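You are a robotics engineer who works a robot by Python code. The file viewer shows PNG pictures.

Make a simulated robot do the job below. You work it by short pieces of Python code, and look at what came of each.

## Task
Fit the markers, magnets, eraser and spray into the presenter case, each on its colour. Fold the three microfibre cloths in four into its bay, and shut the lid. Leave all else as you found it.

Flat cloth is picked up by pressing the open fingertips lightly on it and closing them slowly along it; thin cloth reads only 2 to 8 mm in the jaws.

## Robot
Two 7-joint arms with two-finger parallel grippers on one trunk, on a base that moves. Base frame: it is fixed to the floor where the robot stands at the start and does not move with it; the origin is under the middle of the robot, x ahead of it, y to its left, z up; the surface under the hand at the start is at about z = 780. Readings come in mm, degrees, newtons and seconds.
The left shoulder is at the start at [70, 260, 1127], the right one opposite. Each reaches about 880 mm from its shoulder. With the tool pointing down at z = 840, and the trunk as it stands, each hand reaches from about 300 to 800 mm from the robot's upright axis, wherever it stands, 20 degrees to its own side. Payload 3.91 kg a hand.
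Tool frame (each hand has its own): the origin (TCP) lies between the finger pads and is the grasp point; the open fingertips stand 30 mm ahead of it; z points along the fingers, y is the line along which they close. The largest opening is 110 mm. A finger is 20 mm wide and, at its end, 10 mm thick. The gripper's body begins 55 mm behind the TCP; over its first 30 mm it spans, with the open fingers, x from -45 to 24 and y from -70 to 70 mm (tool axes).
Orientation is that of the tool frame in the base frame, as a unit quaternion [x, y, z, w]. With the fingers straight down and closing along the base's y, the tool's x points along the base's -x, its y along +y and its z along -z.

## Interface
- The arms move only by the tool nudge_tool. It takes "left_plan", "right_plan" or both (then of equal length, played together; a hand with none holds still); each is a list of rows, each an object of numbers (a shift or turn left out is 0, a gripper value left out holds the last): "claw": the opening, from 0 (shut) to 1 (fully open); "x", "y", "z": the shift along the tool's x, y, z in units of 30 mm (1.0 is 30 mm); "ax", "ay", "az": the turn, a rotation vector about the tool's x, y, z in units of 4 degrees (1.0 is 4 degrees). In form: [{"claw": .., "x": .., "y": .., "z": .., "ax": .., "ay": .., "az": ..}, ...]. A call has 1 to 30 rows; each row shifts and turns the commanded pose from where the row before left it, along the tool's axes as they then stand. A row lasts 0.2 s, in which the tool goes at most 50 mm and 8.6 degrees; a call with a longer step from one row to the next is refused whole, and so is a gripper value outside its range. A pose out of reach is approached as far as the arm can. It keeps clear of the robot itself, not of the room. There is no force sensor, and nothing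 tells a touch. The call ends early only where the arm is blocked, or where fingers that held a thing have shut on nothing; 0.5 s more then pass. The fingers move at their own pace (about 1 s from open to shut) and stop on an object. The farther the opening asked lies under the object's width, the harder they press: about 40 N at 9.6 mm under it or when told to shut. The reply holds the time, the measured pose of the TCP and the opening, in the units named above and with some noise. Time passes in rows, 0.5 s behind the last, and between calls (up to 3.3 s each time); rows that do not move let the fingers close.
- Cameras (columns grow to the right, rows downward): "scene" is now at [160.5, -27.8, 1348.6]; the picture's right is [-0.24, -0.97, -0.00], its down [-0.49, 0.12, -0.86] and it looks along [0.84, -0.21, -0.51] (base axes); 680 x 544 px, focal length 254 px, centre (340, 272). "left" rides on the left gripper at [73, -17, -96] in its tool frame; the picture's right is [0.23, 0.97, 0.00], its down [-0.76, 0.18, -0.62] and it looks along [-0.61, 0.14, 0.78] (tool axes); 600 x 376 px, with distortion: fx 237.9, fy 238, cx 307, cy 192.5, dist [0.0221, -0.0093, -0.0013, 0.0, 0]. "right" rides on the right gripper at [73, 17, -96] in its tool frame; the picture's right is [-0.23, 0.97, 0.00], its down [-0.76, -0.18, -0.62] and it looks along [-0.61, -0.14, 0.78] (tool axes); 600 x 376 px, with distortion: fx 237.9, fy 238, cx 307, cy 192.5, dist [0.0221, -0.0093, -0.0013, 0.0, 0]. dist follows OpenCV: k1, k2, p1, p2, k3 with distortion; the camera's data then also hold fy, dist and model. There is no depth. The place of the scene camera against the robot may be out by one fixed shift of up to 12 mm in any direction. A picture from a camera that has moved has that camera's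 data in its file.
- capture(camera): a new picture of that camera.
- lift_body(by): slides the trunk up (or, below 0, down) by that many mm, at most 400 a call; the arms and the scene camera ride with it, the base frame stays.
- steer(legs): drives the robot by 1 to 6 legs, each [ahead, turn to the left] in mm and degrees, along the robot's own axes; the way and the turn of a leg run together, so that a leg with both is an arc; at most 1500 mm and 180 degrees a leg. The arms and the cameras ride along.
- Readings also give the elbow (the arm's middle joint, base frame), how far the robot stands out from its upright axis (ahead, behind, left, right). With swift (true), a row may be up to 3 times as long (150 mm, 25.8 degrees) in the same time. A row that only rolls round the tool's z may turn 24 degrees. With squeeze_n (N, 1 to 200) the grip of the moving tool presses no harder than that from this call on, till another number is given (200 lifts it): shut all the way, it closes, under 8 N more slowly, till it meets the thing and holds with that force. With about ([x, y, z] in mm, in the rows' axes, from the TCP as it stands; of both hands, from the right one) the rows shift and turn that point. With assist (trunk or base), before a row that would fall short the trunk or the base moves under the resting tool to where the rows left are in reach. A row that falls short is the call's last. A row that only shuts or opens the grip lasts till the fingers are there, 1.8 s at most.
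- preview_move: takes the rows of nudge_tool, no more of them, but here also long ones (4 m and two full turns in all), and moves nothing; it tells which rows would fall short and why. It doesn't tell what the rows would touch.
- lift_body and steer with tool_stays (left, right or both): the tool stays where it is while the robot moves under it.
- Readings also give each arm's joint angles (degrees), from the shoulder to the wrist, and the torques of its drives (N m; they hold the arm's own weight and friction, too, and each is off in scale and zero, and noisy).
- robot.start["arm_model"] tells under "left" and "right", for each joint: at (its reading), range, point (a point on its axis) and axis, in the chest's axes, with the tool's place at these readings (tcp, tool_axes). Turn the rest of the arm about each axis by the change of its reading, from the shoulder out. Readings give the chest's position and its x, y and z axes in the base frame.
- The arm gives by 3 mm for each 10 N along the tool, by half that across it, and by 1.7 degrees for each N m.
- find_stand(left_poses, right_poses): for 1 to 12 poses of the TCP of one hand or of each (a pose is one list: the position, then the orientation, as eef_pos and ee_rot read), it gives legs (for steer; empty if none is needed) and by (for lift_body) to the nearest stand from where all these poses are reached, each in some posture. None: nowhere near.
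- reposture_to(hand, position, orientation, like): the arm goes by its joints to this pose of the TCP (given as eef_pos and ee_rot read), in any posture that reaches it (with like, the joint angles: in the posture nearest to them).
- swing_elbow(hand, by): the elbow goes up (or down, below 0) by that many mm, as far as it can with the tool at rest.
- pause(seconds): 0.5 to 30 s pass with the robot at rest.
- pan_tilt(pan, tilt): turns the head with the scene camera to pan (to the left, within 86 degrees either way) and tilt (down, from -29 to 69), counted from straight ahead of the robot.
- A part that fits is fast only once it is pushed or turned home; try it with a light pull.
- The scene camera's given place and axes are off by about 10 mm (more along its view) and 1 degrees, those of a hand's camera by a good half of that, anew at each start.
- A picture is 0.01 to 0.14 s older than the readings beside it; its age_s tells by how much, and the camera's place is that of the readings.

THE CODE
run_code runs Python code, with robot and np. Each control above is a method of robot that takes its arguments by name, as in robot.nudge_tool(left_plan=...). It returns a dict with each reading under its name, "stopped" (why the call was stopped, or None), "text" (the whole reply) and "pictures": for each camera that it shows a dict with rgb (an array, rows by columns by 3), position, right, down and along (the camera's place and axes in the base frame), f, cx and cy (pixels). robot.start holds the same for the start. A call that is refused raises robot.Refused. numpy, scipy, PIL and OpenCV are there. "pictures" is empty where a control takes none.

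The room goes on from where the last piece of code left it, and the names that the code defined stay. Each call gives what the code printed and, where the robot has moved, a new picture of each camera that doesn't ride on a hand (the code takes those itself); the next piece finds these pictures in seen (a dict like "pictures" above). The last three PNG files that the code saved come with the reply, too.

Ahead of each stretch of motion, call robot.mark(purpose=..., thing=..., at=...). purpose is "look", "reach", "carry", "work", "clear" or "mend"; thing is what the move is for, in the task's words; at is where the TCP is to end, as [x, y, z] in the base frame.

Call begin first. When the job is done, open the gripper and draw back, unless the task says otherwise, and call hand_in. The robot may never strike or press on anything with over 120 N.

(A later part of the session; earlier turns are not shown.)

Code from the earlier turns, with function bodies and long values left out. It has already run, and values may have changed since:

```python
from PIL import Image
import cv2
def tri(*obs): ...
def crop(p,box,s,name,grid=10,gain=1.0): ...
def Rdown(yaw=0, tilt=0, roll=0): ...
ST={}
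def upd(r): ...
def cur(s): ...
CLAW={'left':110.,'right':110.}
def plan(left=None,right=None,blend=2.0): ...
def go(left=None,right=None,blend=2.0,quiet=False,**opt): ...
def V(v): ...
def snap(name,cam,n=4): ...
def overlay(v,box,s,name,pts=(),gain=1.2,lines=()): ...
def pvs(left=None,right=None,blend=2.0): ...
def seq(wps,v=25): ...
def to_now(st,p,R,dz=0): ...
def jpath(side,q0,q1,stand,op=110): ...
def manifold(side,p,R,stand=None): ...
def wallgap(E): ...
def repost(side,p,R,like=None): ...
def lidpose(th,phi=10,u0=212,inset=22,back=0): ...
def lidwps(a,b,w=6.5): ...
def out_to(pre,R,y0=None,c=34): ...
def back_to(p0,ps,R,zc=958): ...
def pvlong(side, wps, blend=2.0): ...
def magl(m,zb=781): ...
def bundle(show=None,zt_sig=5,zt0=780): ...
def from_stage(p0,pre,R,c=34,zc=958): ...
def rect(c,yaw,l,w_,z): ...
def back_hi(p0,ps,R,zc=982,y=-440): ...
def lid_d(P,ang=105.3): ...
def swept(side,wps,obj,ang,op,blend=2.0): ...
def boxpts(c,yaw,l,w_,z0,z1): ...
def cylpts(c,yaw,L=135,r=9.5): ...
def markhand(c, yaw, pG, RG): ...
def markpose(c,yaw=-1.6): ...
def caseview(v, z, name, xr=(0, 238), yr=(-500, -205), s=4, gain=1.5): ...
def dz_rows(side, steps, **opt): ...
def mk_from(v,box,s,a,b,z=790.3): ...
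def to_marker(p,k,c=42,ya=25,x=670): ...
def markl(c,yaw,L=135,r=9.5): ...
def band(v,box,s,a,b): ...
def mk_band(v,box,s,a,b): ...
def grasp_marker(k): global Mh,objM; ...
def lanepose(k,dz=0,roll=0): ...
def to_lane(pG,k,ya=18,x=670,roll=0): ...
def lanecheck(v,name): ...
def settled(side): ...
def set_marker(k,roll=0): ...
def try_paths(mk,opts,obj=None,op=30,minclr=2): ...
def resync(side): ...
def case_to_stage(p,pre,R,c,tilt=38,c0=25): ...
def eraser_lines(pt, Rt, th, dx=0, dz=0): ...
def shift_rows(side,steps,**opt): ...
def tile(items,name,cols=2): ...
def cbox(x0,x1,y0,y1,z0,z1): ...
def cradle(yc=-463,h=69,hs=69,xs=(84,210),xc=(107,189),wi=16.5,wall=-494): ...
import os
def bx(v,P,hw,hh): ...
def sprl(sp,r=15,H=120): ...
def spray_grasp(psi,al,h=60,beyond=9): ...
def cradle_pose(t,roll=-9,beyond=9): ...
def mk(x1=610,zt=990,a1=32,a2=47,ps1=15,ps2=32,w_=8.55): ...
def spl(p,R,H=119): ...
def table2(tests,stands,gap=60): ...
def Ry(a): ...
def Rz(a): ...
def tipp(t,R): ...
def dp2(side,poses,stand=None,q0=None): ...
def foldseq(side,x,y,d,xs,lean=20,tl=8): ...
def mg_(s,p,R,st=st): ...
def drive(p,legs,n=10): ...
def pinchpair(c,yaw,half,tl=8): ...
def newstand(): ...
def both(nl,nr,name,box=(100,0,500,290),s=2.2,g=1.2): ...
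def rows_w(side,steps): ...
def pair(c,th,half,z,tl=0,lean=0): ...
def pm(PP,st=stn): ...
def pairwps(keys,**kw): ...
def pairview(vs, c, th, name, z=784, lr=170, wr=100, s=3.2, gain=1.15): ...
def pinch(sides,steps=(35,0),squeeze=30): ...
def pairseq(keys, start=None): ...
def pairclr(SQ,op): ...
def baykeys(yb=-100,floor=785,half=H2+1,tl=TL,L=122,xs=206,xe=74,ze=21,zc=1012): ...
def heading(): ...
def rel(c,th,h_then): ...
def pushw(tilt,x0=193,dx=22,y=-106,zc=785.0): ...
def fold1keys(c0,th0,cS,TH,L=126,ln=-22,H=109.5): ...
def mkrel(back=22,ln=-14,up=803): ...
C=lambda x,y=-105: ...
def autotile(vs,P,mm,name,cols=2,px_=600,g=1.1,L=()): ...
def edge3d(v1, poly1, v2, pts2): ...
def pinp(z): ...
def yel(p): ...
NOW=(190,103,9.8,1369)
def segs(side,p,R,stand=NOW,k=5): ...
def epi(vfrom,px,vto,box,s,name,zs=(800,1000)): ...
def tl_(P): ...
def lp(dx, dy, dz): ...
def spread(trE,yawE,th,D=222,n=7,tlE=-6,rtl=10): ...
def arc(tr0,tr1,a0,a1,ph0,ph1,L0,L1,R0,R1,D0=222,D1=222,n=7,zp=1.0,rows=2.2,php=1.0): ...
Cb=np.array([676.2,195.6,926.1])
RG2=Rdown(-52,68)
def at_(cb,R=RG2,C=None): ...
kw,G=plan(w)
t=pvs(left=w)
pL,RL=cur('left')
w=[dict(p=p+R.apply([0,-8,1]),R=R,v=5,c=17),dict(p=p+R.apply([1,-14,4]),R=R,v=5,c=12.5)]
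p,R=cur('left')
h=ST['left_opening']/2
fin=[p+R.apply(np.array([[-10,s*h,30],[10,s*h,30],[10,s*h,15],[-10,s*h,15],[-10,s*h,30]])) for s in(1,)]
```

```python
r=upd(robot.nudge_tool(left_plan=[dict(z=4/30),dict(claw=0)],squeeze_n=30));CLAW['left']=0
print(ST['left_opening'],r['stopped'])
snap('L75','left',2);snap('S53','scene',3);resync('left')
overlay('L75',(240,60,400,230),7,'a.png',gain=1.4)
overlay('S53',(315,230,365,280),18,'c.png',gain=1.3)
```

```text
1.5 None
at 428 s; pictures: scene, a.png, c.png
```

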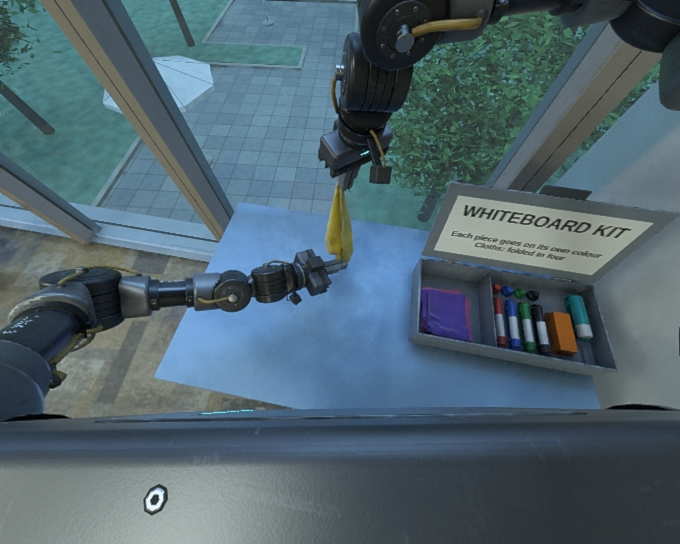

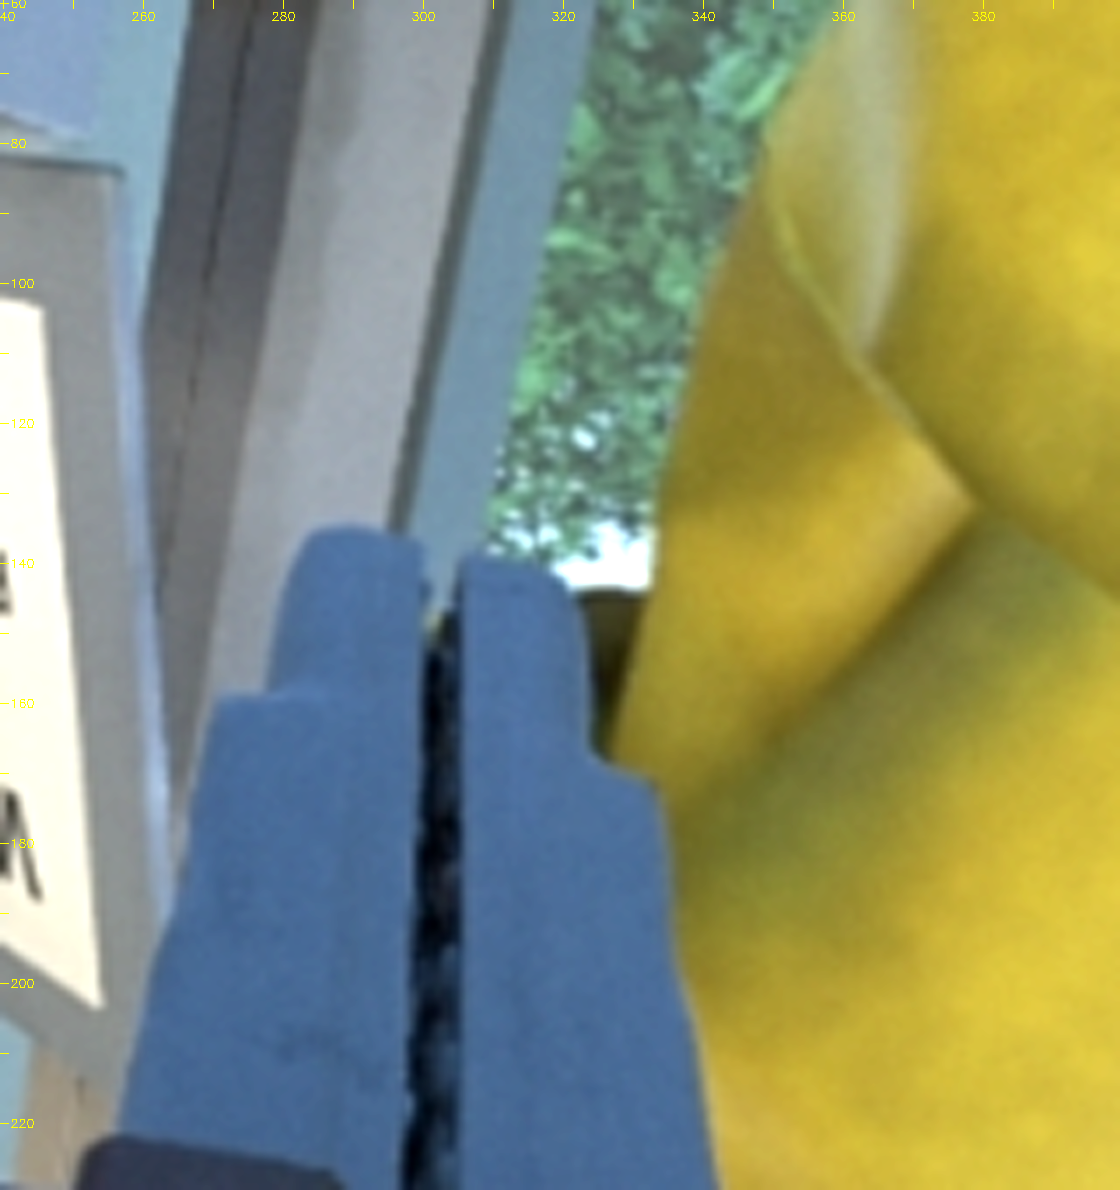

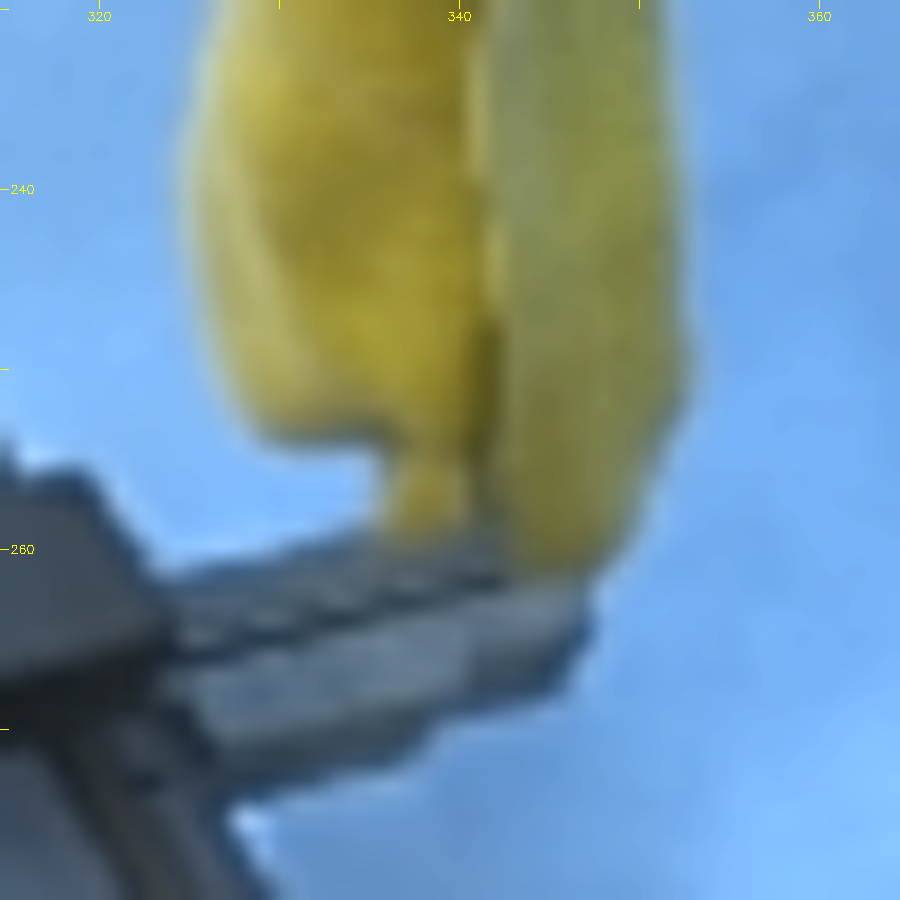

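```python
resync('left');resync('right')
GL=np.array([-10,0,22.])
pl,Rl=cur('left');pr,Rr_=cur('right');tr=pr+Rr_.apply([0,0,30]);gl=pl+Rl.apply(GL);dv=gl-tr;D=np.linalg.norm(dv)
a0=np.degrees(np.arccos(-dv[2]/D));ph0=np.degrees(np.arctan2(dv[1],dv[0]))%360;print(tr.round(),gl.round(),D.round(1),a0,ph0)
WL,WR=arc(tr,[650,140,1085],a0,90,ph0,72,(-52,68),(-108,-6),(42,14),(48,10),zp=2.3,D0=D-2,D1=D-4,rows=2.4,php=1.1)
t=pvs(left=WL,right=WR);print(t)
kw,G=plan(WL,WR);print([round(float(np.linalg.norm((a[0]+a[1].apply(GL))-(b[0]+b[1].apply([0,0,30]))))) for a,b in zip(G['left'],G['right'])])
if 'every row' in t:
    robot.mark(purpose='work',thing='yellow microfibre cloth',at=WL[-1]['p'].round().tolist())
    go(left=WL,right=WR)
```

```text
[ 712.  179. 1165.] [668. 166. 940.] 229.3 11.648690553783549 195.51502014444674
19 every row is in reach
[229, 227, 226, 226, 225, 225, 224, 224, 224, 224, 223, 223, 223, 222, 222, 222, 221, 224, 225]
left rows 19 miss [-0.5, 0.6, -0.1] 0.28
right rows 19 miss [0.3, -0.3, 0.1] 0.19
left p [721.5, 362.1, 1107.8] z [0.029, 0.103, -0.994] y [0.951, -0.31, -0.004] open 1.5 
   q [106.2, 13.7, -119.4, 90.0, -69.3, 11.7, 46.6] el [562.0, 496.0, 1459.0] 
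   tq [23.58, 0.05, 6.66, -1.73, -0.19, -0.19, -0.01]
right p [646.8, 135.8, 1114.6] z [0.115, 0.129, -0.985] y [-0.741, 0.671, 0.002] open 2.4 
   q [103.0, 10.2, -105.9, 115.2, -68.3, -3.3, 156.3] el [675.0, -115.0, 1446.0] 
   tq [24.15, 1.29, 6.94, -1.29, 0.09, -0.21, 0.07]
t 431.9 base [192.2, 101.8, 9.8] chest [190.6, 102.7, 1369.0] stopped None
at 432 s; pictures: scene
```

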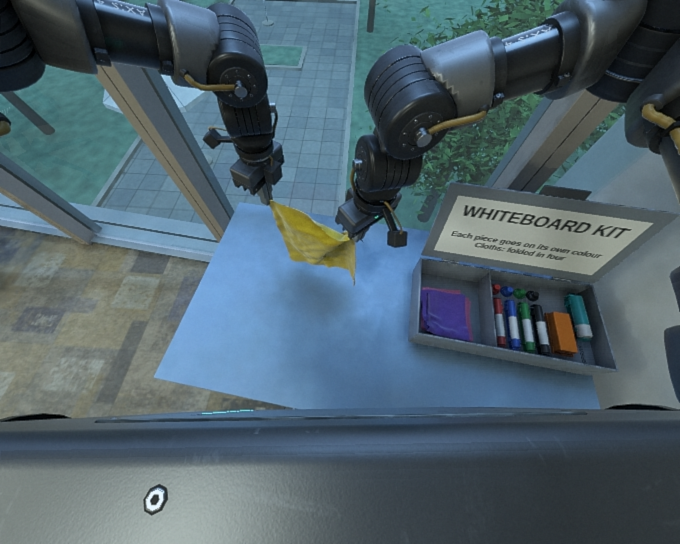

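```python
snap('L76','left',2);snap('R107','right',2);snap('S54','scene',3)
crop(V('S54'),(230,170,400,310),8,'a.png',gain=1.3,grid=10)
Image.fromarray(cv2.resize(np.vstack([V('L76')['rgb'][::-1,::-1],V('R107')['rgb'][::-1,::-1]]),None,fx=2.4,fy=2.4,interpolation=cv2.INTER_CUBIC)).save('b.png')
```

```text
at 433 s; pictures: a.png, b.png
```

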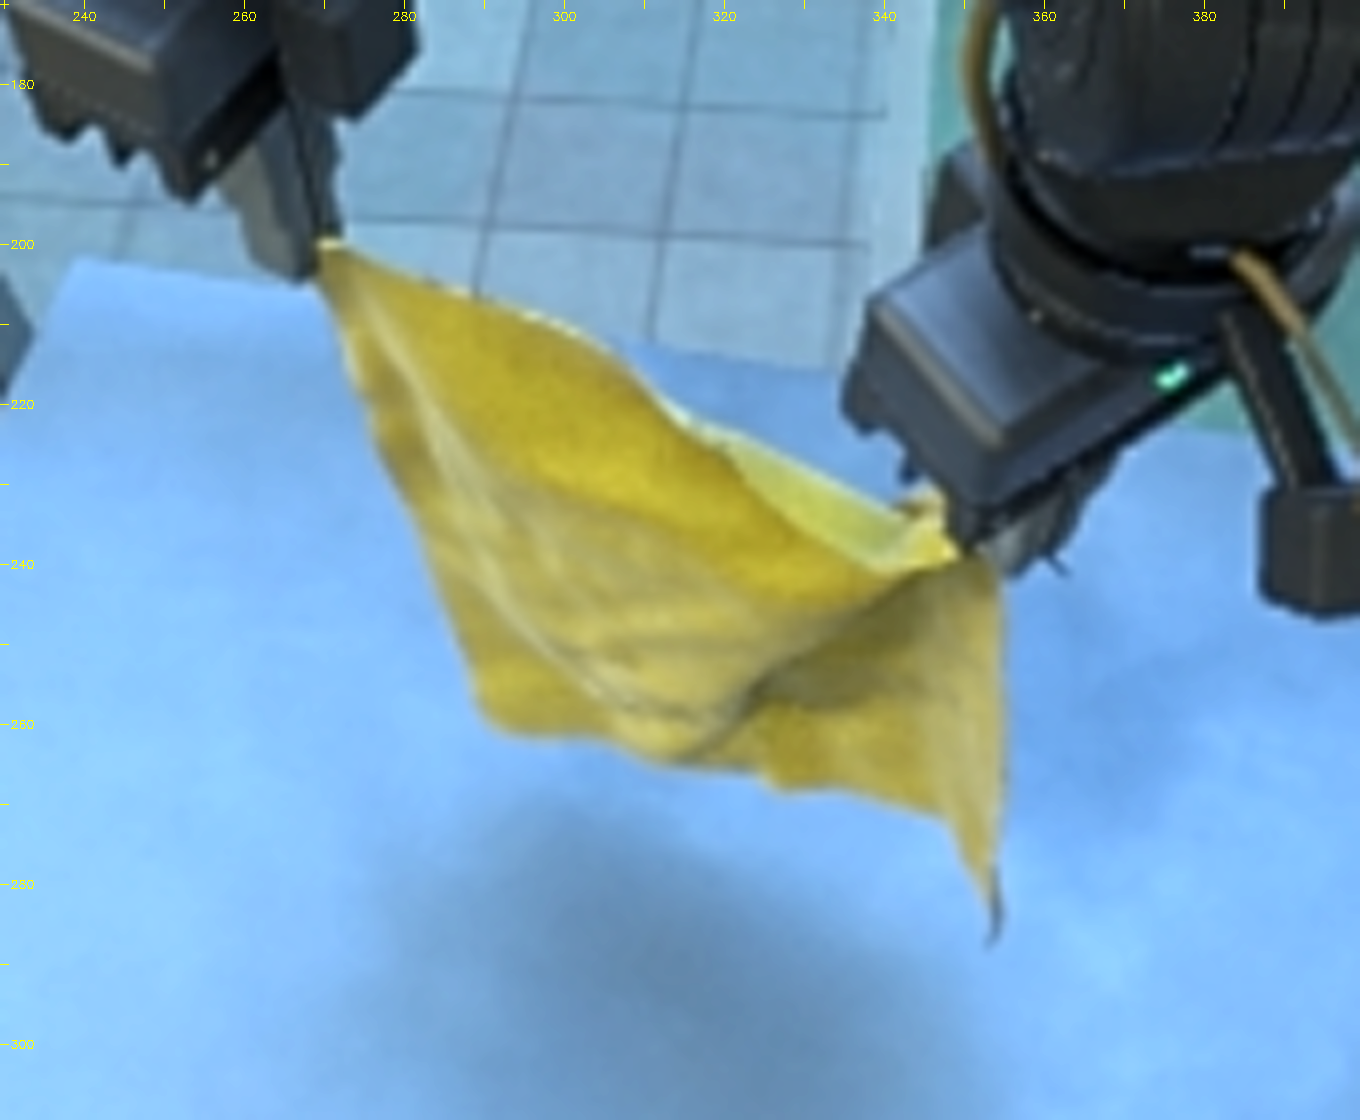

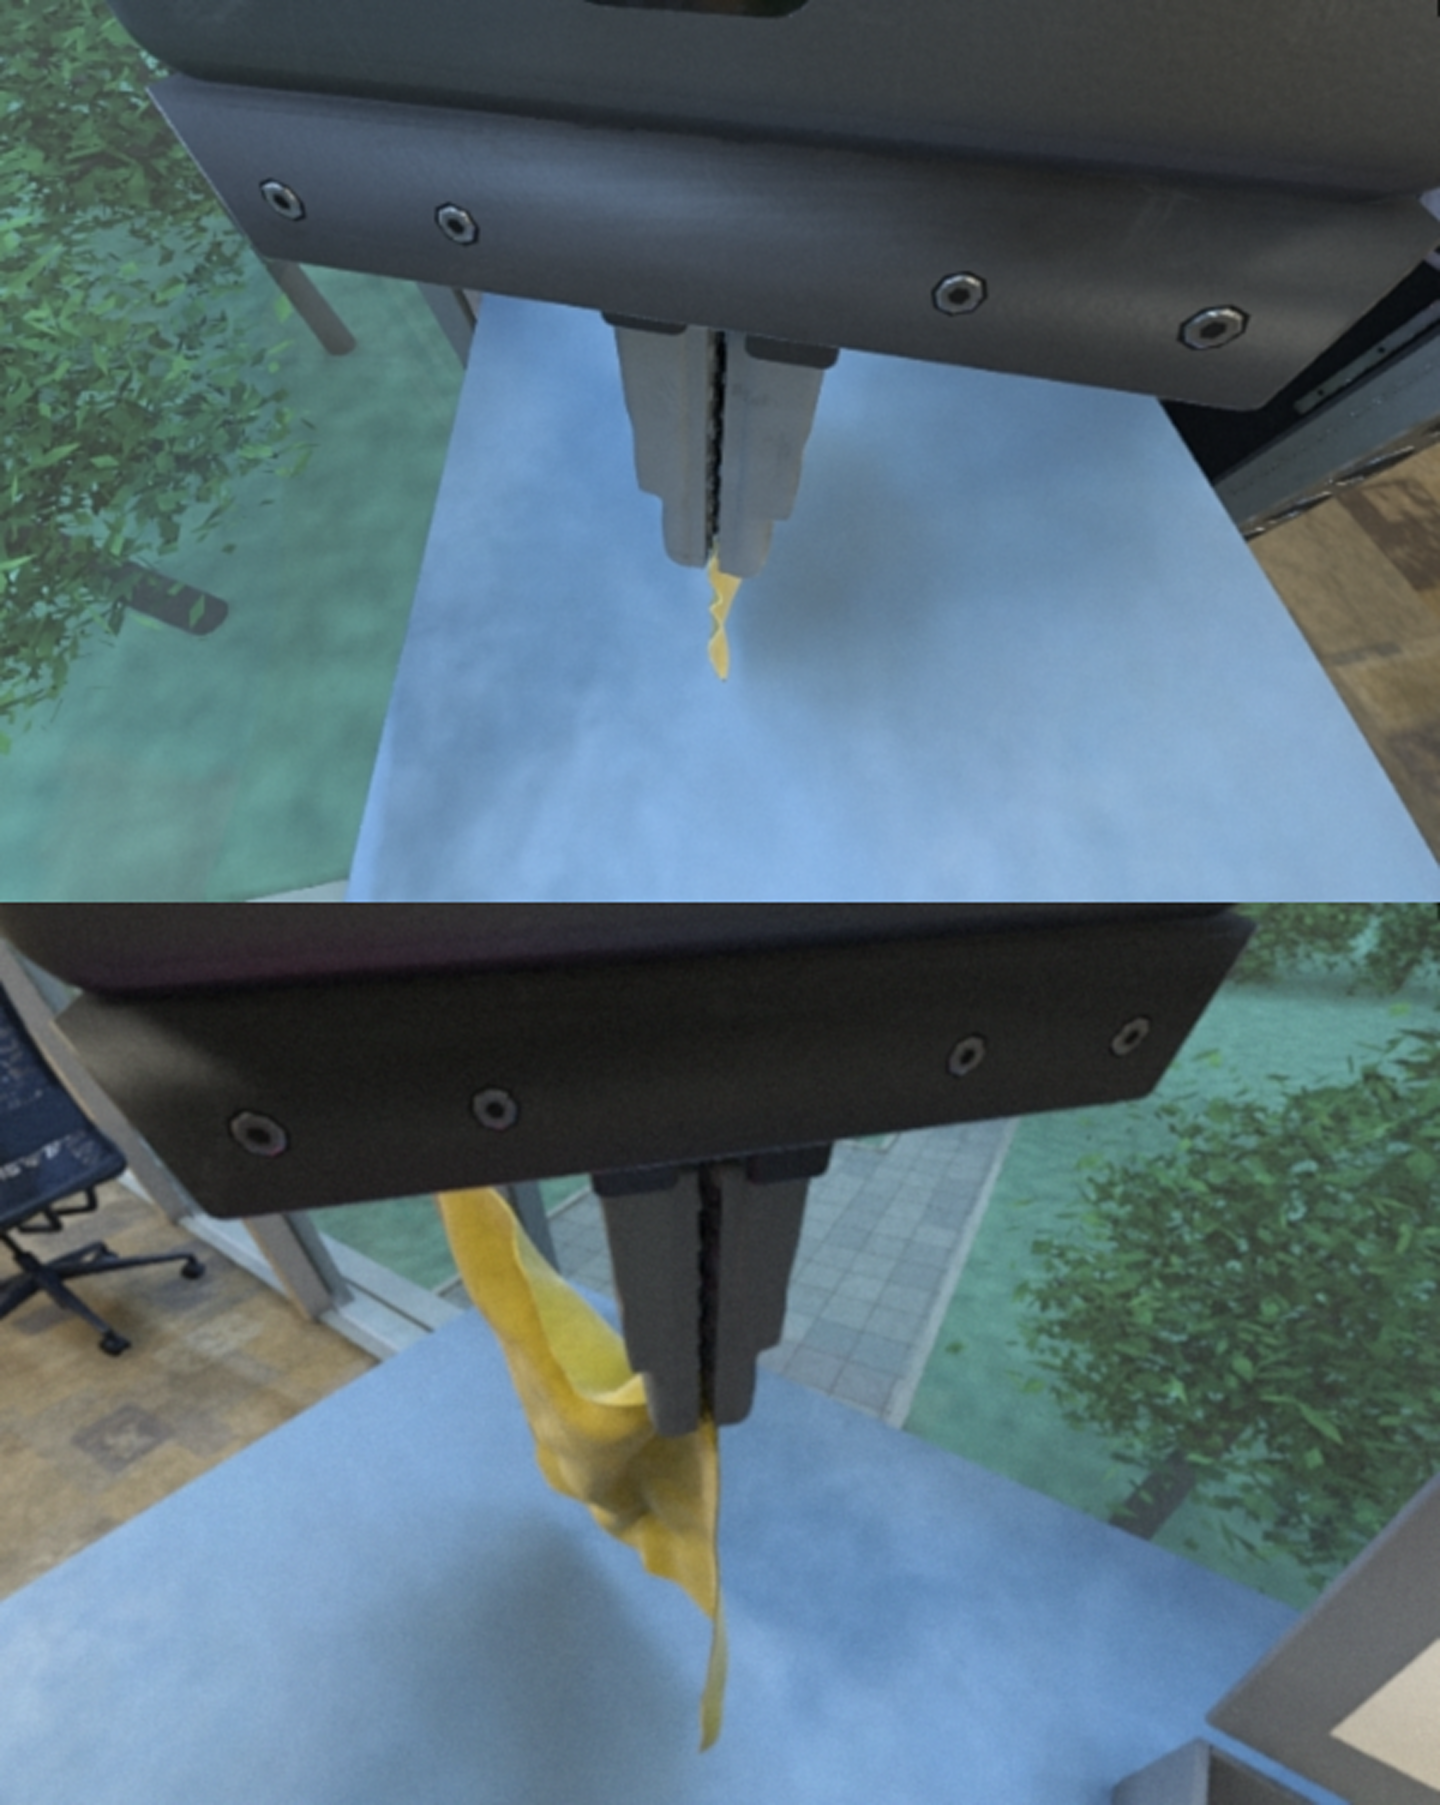

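```python
S=V('S54');Ll=V('L76');Rr=V('R107')
crop(Ll,(270,70,330,160),10,'a.png',gain=1.2,grid=5)
crop(Rr,(280,10,430,260),5,'b.png',gain=1.2,grid=10)
print('F',tri((Ll,299,93),(S,290,260)));print('T',tri((Rr,306,22),(S,353.5,287)));print('Tfold',tri((Rr,303,78),(S,347,271)))
resync('left');resync('right')
pl,Rl=cur('left');pr,Rr_=cur('right');print((pl+Rl.apply([0,0,30])).round(),(pr+Rr_.apply([0,0,30])).round())
qR=np.array(ST['right_joint angles']);qL=np.array(ST['left_joint angles'])
```

```text
F (array([716.9, 350.6, 814.2]), [3.6, 3.6])
T (array([630. , 132.5, 860.5]), [1.2, 1.2])
Tfold (array([680.8, 161.4, 863.1]), [2.6, 2.6])
[ 723.  364. 1077.] [ 650.  140. 1085.]
at 433 s; pictures: a.png, b.png
```

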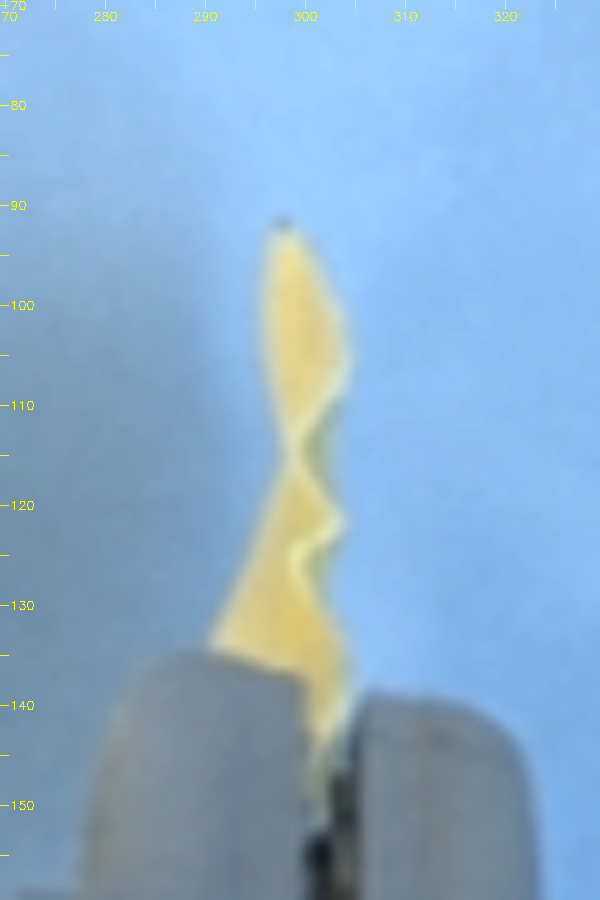

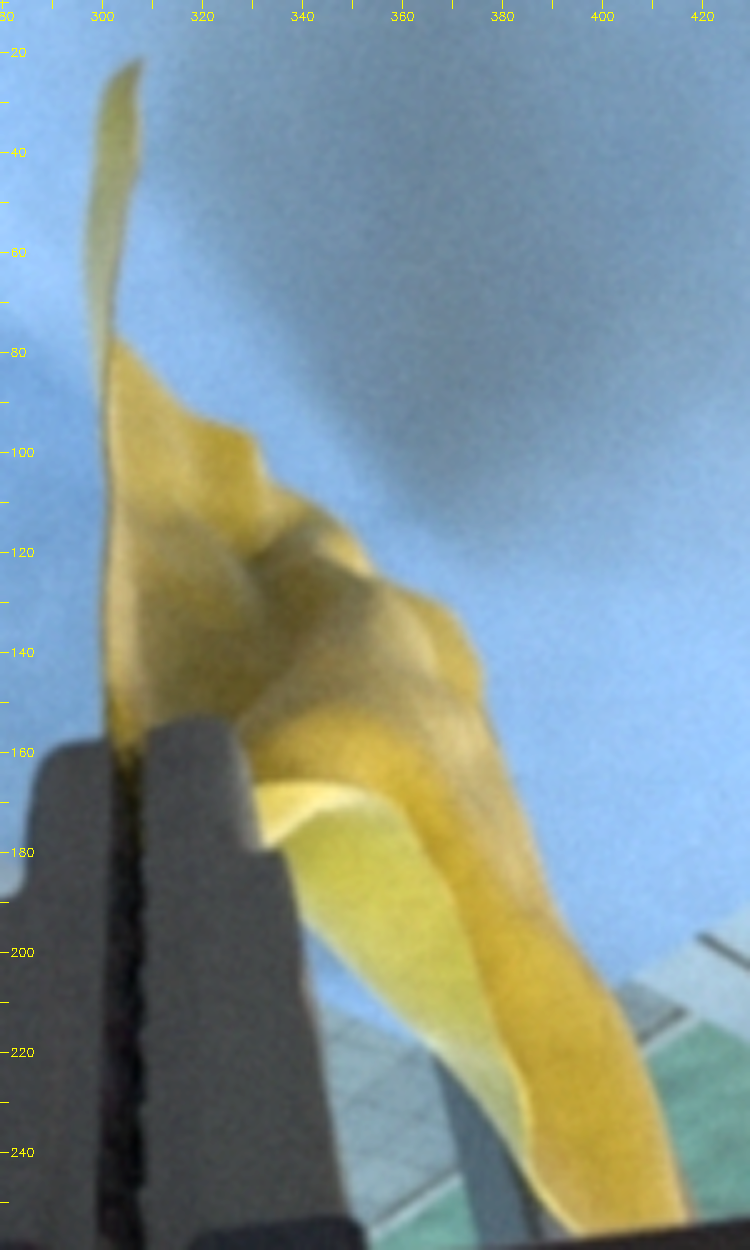

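```python
TH=-35.;dd=Rz(TH).apply([1,0,0]);uu=Rz(TH).apply([0,1,0]);cE=np.array([700,185,0.])
def zk(sL,zL,sR,zR,uL=140,uR=-94,lean=0,yawR=95,tR=12,tL=-6,n=3,cL=None,cR=None):
    RL=Rz(TH)*Ry(lean)*Rdown(-90,tL);RR=Rdown(yawR,tR)
    L=dict(p=tipp(cE+sL*dd+uL*uu+[0,0,zL],RL),R=RL,v=49,w=8.5,n=n);R_=dict(p=tipp(cE+sR*dd+uR*uu+[0,0,zR],RR),R=RR,v=49,w=8.5,n=n)
    if cL is not None: L['c']=cL
    if cR is not None: R_['c']=cR
    return L,R_
K=[zk(14,1064,14,1030,n=6.5),zk(-40,1032,-40,993,n=2.6),zk(-170,905,-170,868,n=8)]
K2=[zk(-90,872,-110,846,lean=10,yawR=100,tR=16,n=4),zk(-5,792,-45,790,lean=25,yawR=100,tR=22,n=5)]
WL=[k[0] for k in K];WR=[k[1] for k in K]
print(pvs(left=WL,right=WR));print(pvs(left=WL+[k[0] for k in K2],right=WR+[k[1] for k in K2]))
for i,(s,q) in enumerate((('left',qL),('right',qR))):
    m,Q,E=dp2(s,seq([cur(s)]+[(k[i]['p'],k[i]['R']) for k in K+K2]),NOW,q);print('  ',s,round(m),Q[::5].round() if m>=0 else Q)
kw,G=plan(WL,WR);print([round(float(np.linalg.norm((a[0]+a[1].apply(GL))-(b[0]+b[1].apply([0,0,30]))))) for a,b in zip(G['left'],G['right'])])
```

```text
20 every row is in reach
29 left hand would fall short: row 25, 26, 27, 28, 29 (row 25: joint 3 at its end; short by 4.0 mm and 1.0 degrees; the last pose is in reach with the trunk moved by -150.0 mm)
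   left -1 23
   right 16 [[ 103.   10. -106.  115.  -68.   -3.  156.]
 [ 107.   11. -117.  116.  -55.   -3.  141.]
 [ 103.   16. -117.  115.  -54.   -3.  114.]
 [  96.   15. -116.  114.  -54.   -6.  100.]
 [  83.    4. -116.  111.  -55.  -20.  106.]
 [  68.    6. -112.  102.  -54.  -27.   90.]
 [  64.   17. -116.   90.  -34.  -16.   63.]]
[225, 224, 222, 222, 222, 223, 225, 227, 227, 228, 228, 228, 228, 228, 228, 228, 228, 228, 228, 227]
at 433 s; pictures: scene
```

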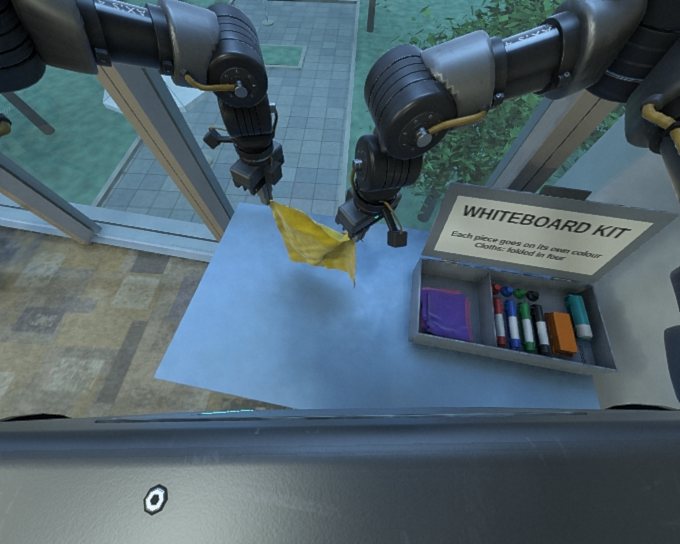

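```python
for cx,cy in((700,185),(670,200),(650,220),(640,250)):
  cE=np.array([cx,cy,0.])
  for ln,tL in((0,-6),(12,-12),(20,-15)):
    K=[zk(14,1064,14,1030,n=6.5),zk(-40,1032,-40,993,n=2.6),zk(-170,905,-170,868,n=8),zk(-90,872,-110,846,lean=ln/2,yawR=100,tR=16,n=4,tL=(tL-6)/2),zk(-5,792,-45,790,lean=ln,yawR=100,tR=22,n=5,tL=tL)]
    o=[]
    for i,(s,q) in enumerate((('left',qL),('right',qR))):
        m,Q,E=dp2(s,seq([cur(s)]+[(k[i]['p'],k[i]['R']) for k in K]),NOW,q);o.append((s,round(m),Q if m<0 else ''))
    c2=(cE-70*dd)[:2];PP=pair(c2,TH+90,41,781,tl=11)
    print((cx,cy),ln,tL,o,'fold2',c2.round(),[mg_(s,*PP[s],NOW) for s in PP])
```

```text
(700, 185) 0 -6 [('left', 18, ''), ('right', 16, '')] fold2 [643. 225.] [35, 14]
(700, 185) 12 -12 [('left', -1, 26), ('right', 16, '')] fold2 [643. 225.] [35, 14]
(700, 185) 20 -15 [('left', -1, 24), ('right', 16, '')] fold2 [643. 225.] [35, 14]
(670, 200) 0 -6 [('left', 20, ''), ('right', 16, '')] fold2 [613. 240.] [34, 14]
(670, 200) 12 -12 [('left', 8, ''), ('right', 16, '')] fold2 [613. 240.] [34, 14]
(670, 200) 20 -15 [('left', -1, 23), ('right', 16, '')] fold2 [613. 240.] [34, 14]
(650, 220) 0 -6 [('left', 21, ''), ('right', 16, '')] fold2 [593. 260.] [35, 12]
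(650, 220) 12 -12 [('left', 13, ''), ('right', 16, '')] fold2 [593. 260.] [35, 12]
(650, 220) 20 -15 [('left', -1, 24), ('right', 16, '')] fold2 [593. 260.] [35, 12]
(640, 250) 0 -6 [('left', 21, ''), ('right', 13, '')] fold2 [583. 290.] [36, 7]
(640, 250) 12 -12 [('left', 18, ''), ('right', 13, '')] fold2 [583. 290.] [36, 7]
(640, 250) 20 -15 [('left', 3, ''), ('right', 13, '')] fold2 [583. 290.] [36, 7]
at 433 s; pictures: none, as the robot has not moved
```

```python
cE=np.array([678,190,0.])
k0=zk(14,1064,14,1028,n=7.5)
t=pvs(left=[k0[0]],right=[k0[1]]);print(t)
if 'every row' in t:
    robot.mark(purpose='work',thing='yellow microfibre cloth',at=k0[1]['p'].round().tolist())
    go(left=[k0[0]],right=[k0[1]])
    snap('L77','left',1);snap('R108','right',1);snap('S55','scene',2)
    crop(V('S55'),(240,180,420,330),7,'a.png',gain=1.3,grid=10)
    tile([('L77',(230,0,400,260),4,1.2),('R108',(230,0,400,260),4,1.2)],'b.png');os.remove('_t.png')
```

```text
10 every row is in reach
left rows 10 miss [-0.4, 0.9, -0.1] 0.32
right rows 10 miss [0.0, 0.3, -0.2] 0.19
left p [767.6, 295.0, 1093.7] z [0.064, 0.085, -0.994] y [0.821, -0.57, 0.004] open 1.5 
   q [103.8, 1.9, -121.4, 75.3, -66.1, 15.5, 28.9] el [583.0, 422.0, 1442.0] 
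   tq [25.02, 0.55, 6.02, -2.03, -0.08, -0.25, 0.05]
right p [636.1, 99.1, 1057.1] z [-0.021, 0.207, -0.978] y [-0.996, -0.09, 0.002] open 2.4 
   q [96.6, 19.0, -111.1, 116.6, -58.4, -4.8, 100.0] el [681.0, -172.0, 1398.0] 
   tq [24.0, -0.86, 6.68, -0.59, 0.21, -0.03, 0.01]
t 435.7 base [192.2, 101.8, 9.7] chest [190.7, 103.0, 1367.3] stopped None
at 436 s; pictures: scene, a.png, b.png
```

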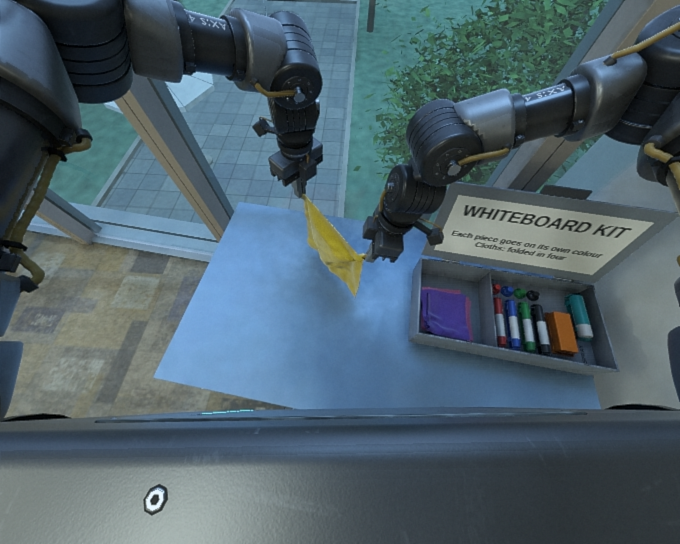

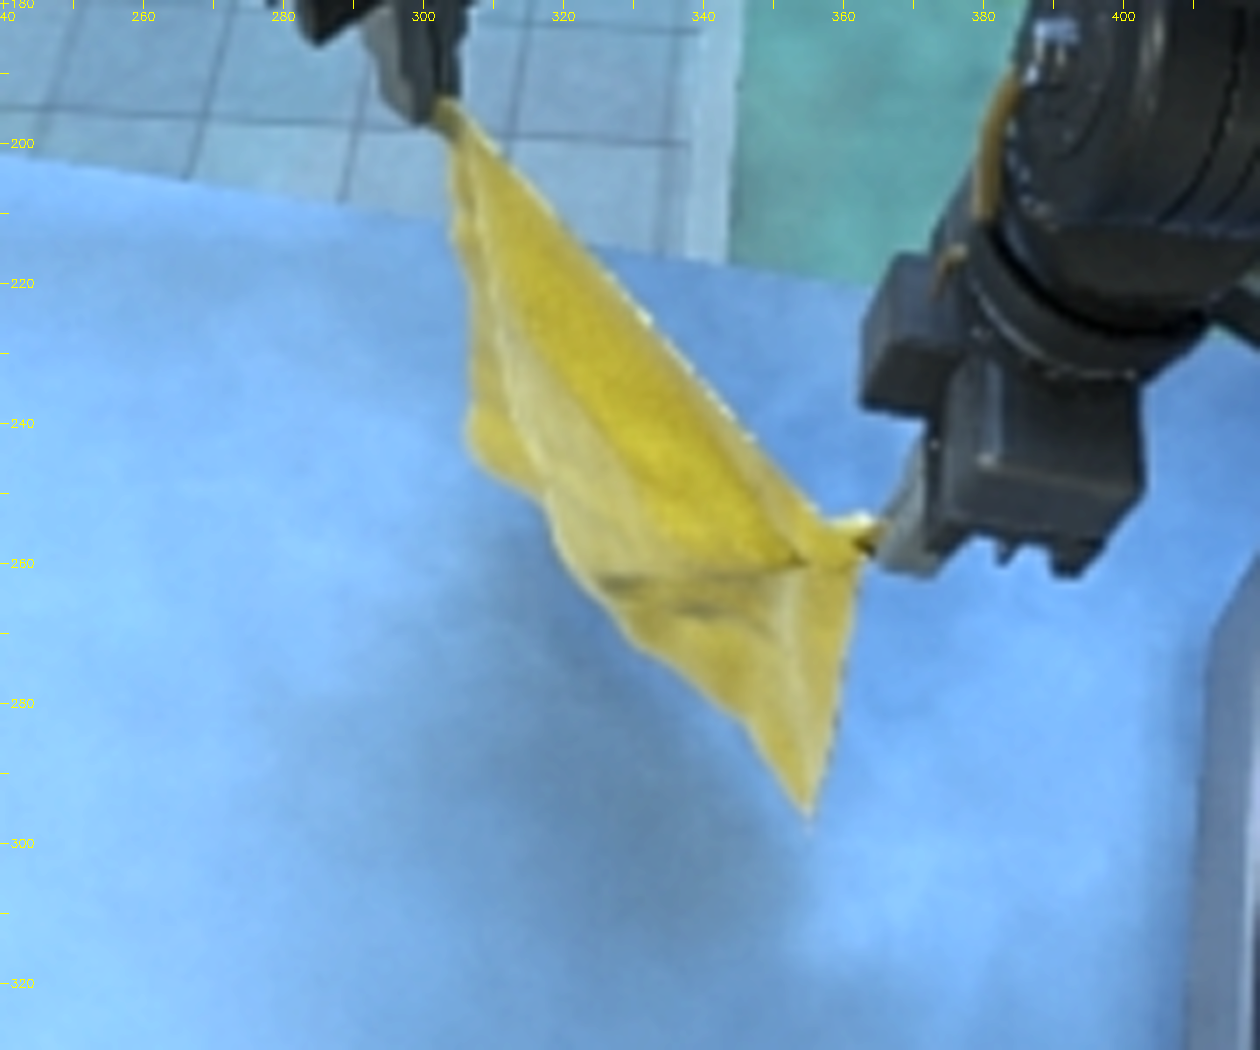

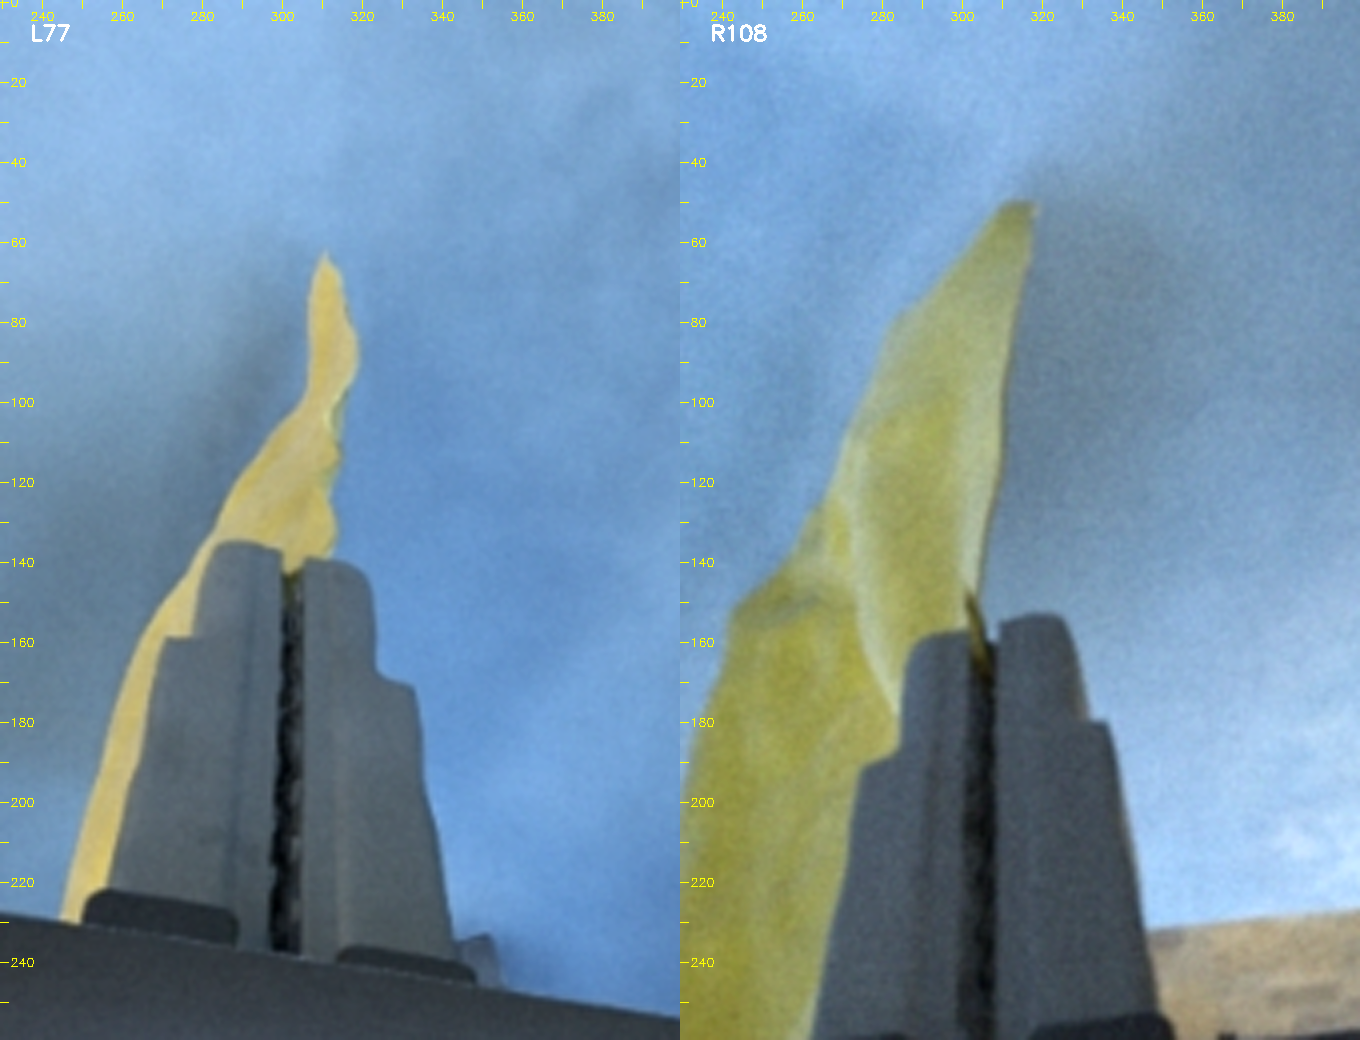

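```python
def sd(P): P=np.array(P,float);return np.array([(P-cE)@dd,(P-cE)@uu,P[2]]).round(1)
F_,e=tri((V('L77'),311,63),(V('S55'),306,244));print('F',F_,e,sd(F_))
T_,e=tri((V('R108'),318,51),(V('S55'),355,297));print('T',T_,e,sd(T_))
resync('left');resync('right')
dz=float(np.clip(F_[2]-T_[2],-15,15));print(dz)
K=[zk(-36,1036,-36,1000+dz,n=2.8,uR=-92),zk(-172,908,-172,872+dz,n=8,uR=-92)]
WL=[k[0] for k in K];WR=[k[1] for k in K]
t=pvs(left=WL,right=WR);print(t)
if 'every row' in t and max(F_[2],T_[2])<822:
    go(left=WL,right=WR)
    snap('L78','left',2);snap('R109','right',2);snap('S56','scene',3)
    crop(V('S56'),(240,200,420,350),7,'a.png',gain=1.2,grid=10)
    Image.fromarray(cv2.resize(np.vstack([V('L78')['rgb'][::-1,::-1],V('R109')['rgb'][::-1,::-1]]),None,fx=2.4,fy=2.4,interpolation=cv2.INTER_CUBIC)).save('b.png')
```

```text
F [793.3 314.8 801.3] [3.3, 3.3] [ 22.9 168.4 801.3]
T [617.4 122.9 812.3] [2.4, 2.4] [-11.2 -89.7 812.3]
-11.0
13 every row is in reach
left rows 13 miss [1.1, 2.1, 0.1] 0.23
right rows 13 miss [0.9, 0.2, -0.2] 0.19
left p [616.7, 402.9, 937.9] z [0.062, 0.084, -0.995] y [0.817, -0.576, 0.002] open 1.5 
   q [88.5, 24.0, -125.8, 105.0, -58.2, -15.2, 33.7] el [542.0, 561.0, 1340.0] 
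   tq [21.79, -1.36, 5.77, 0.85, -0.15, -0.09, 0.04]
right p [485.8, 207.3, 890.1] z [-0.021, 0.207, -0.978] y [-0.996, -0.09, 0.002] open 2.4 
   q [72.8, -6.6, -120.1, 104.2, -54.3, -27.9, 110.1] el [638.0, -11.0, 1242.0] 
   tq [20.49, -3.37, 6.53, 1.73, 0.23, 0.13, -0.04]
t 440.0 base [192.2, 101.8, 9.7] chest [190.8, 103.1, 1367.3] stopped None
at 440 s; pictures: scene, a.png, b.png
```

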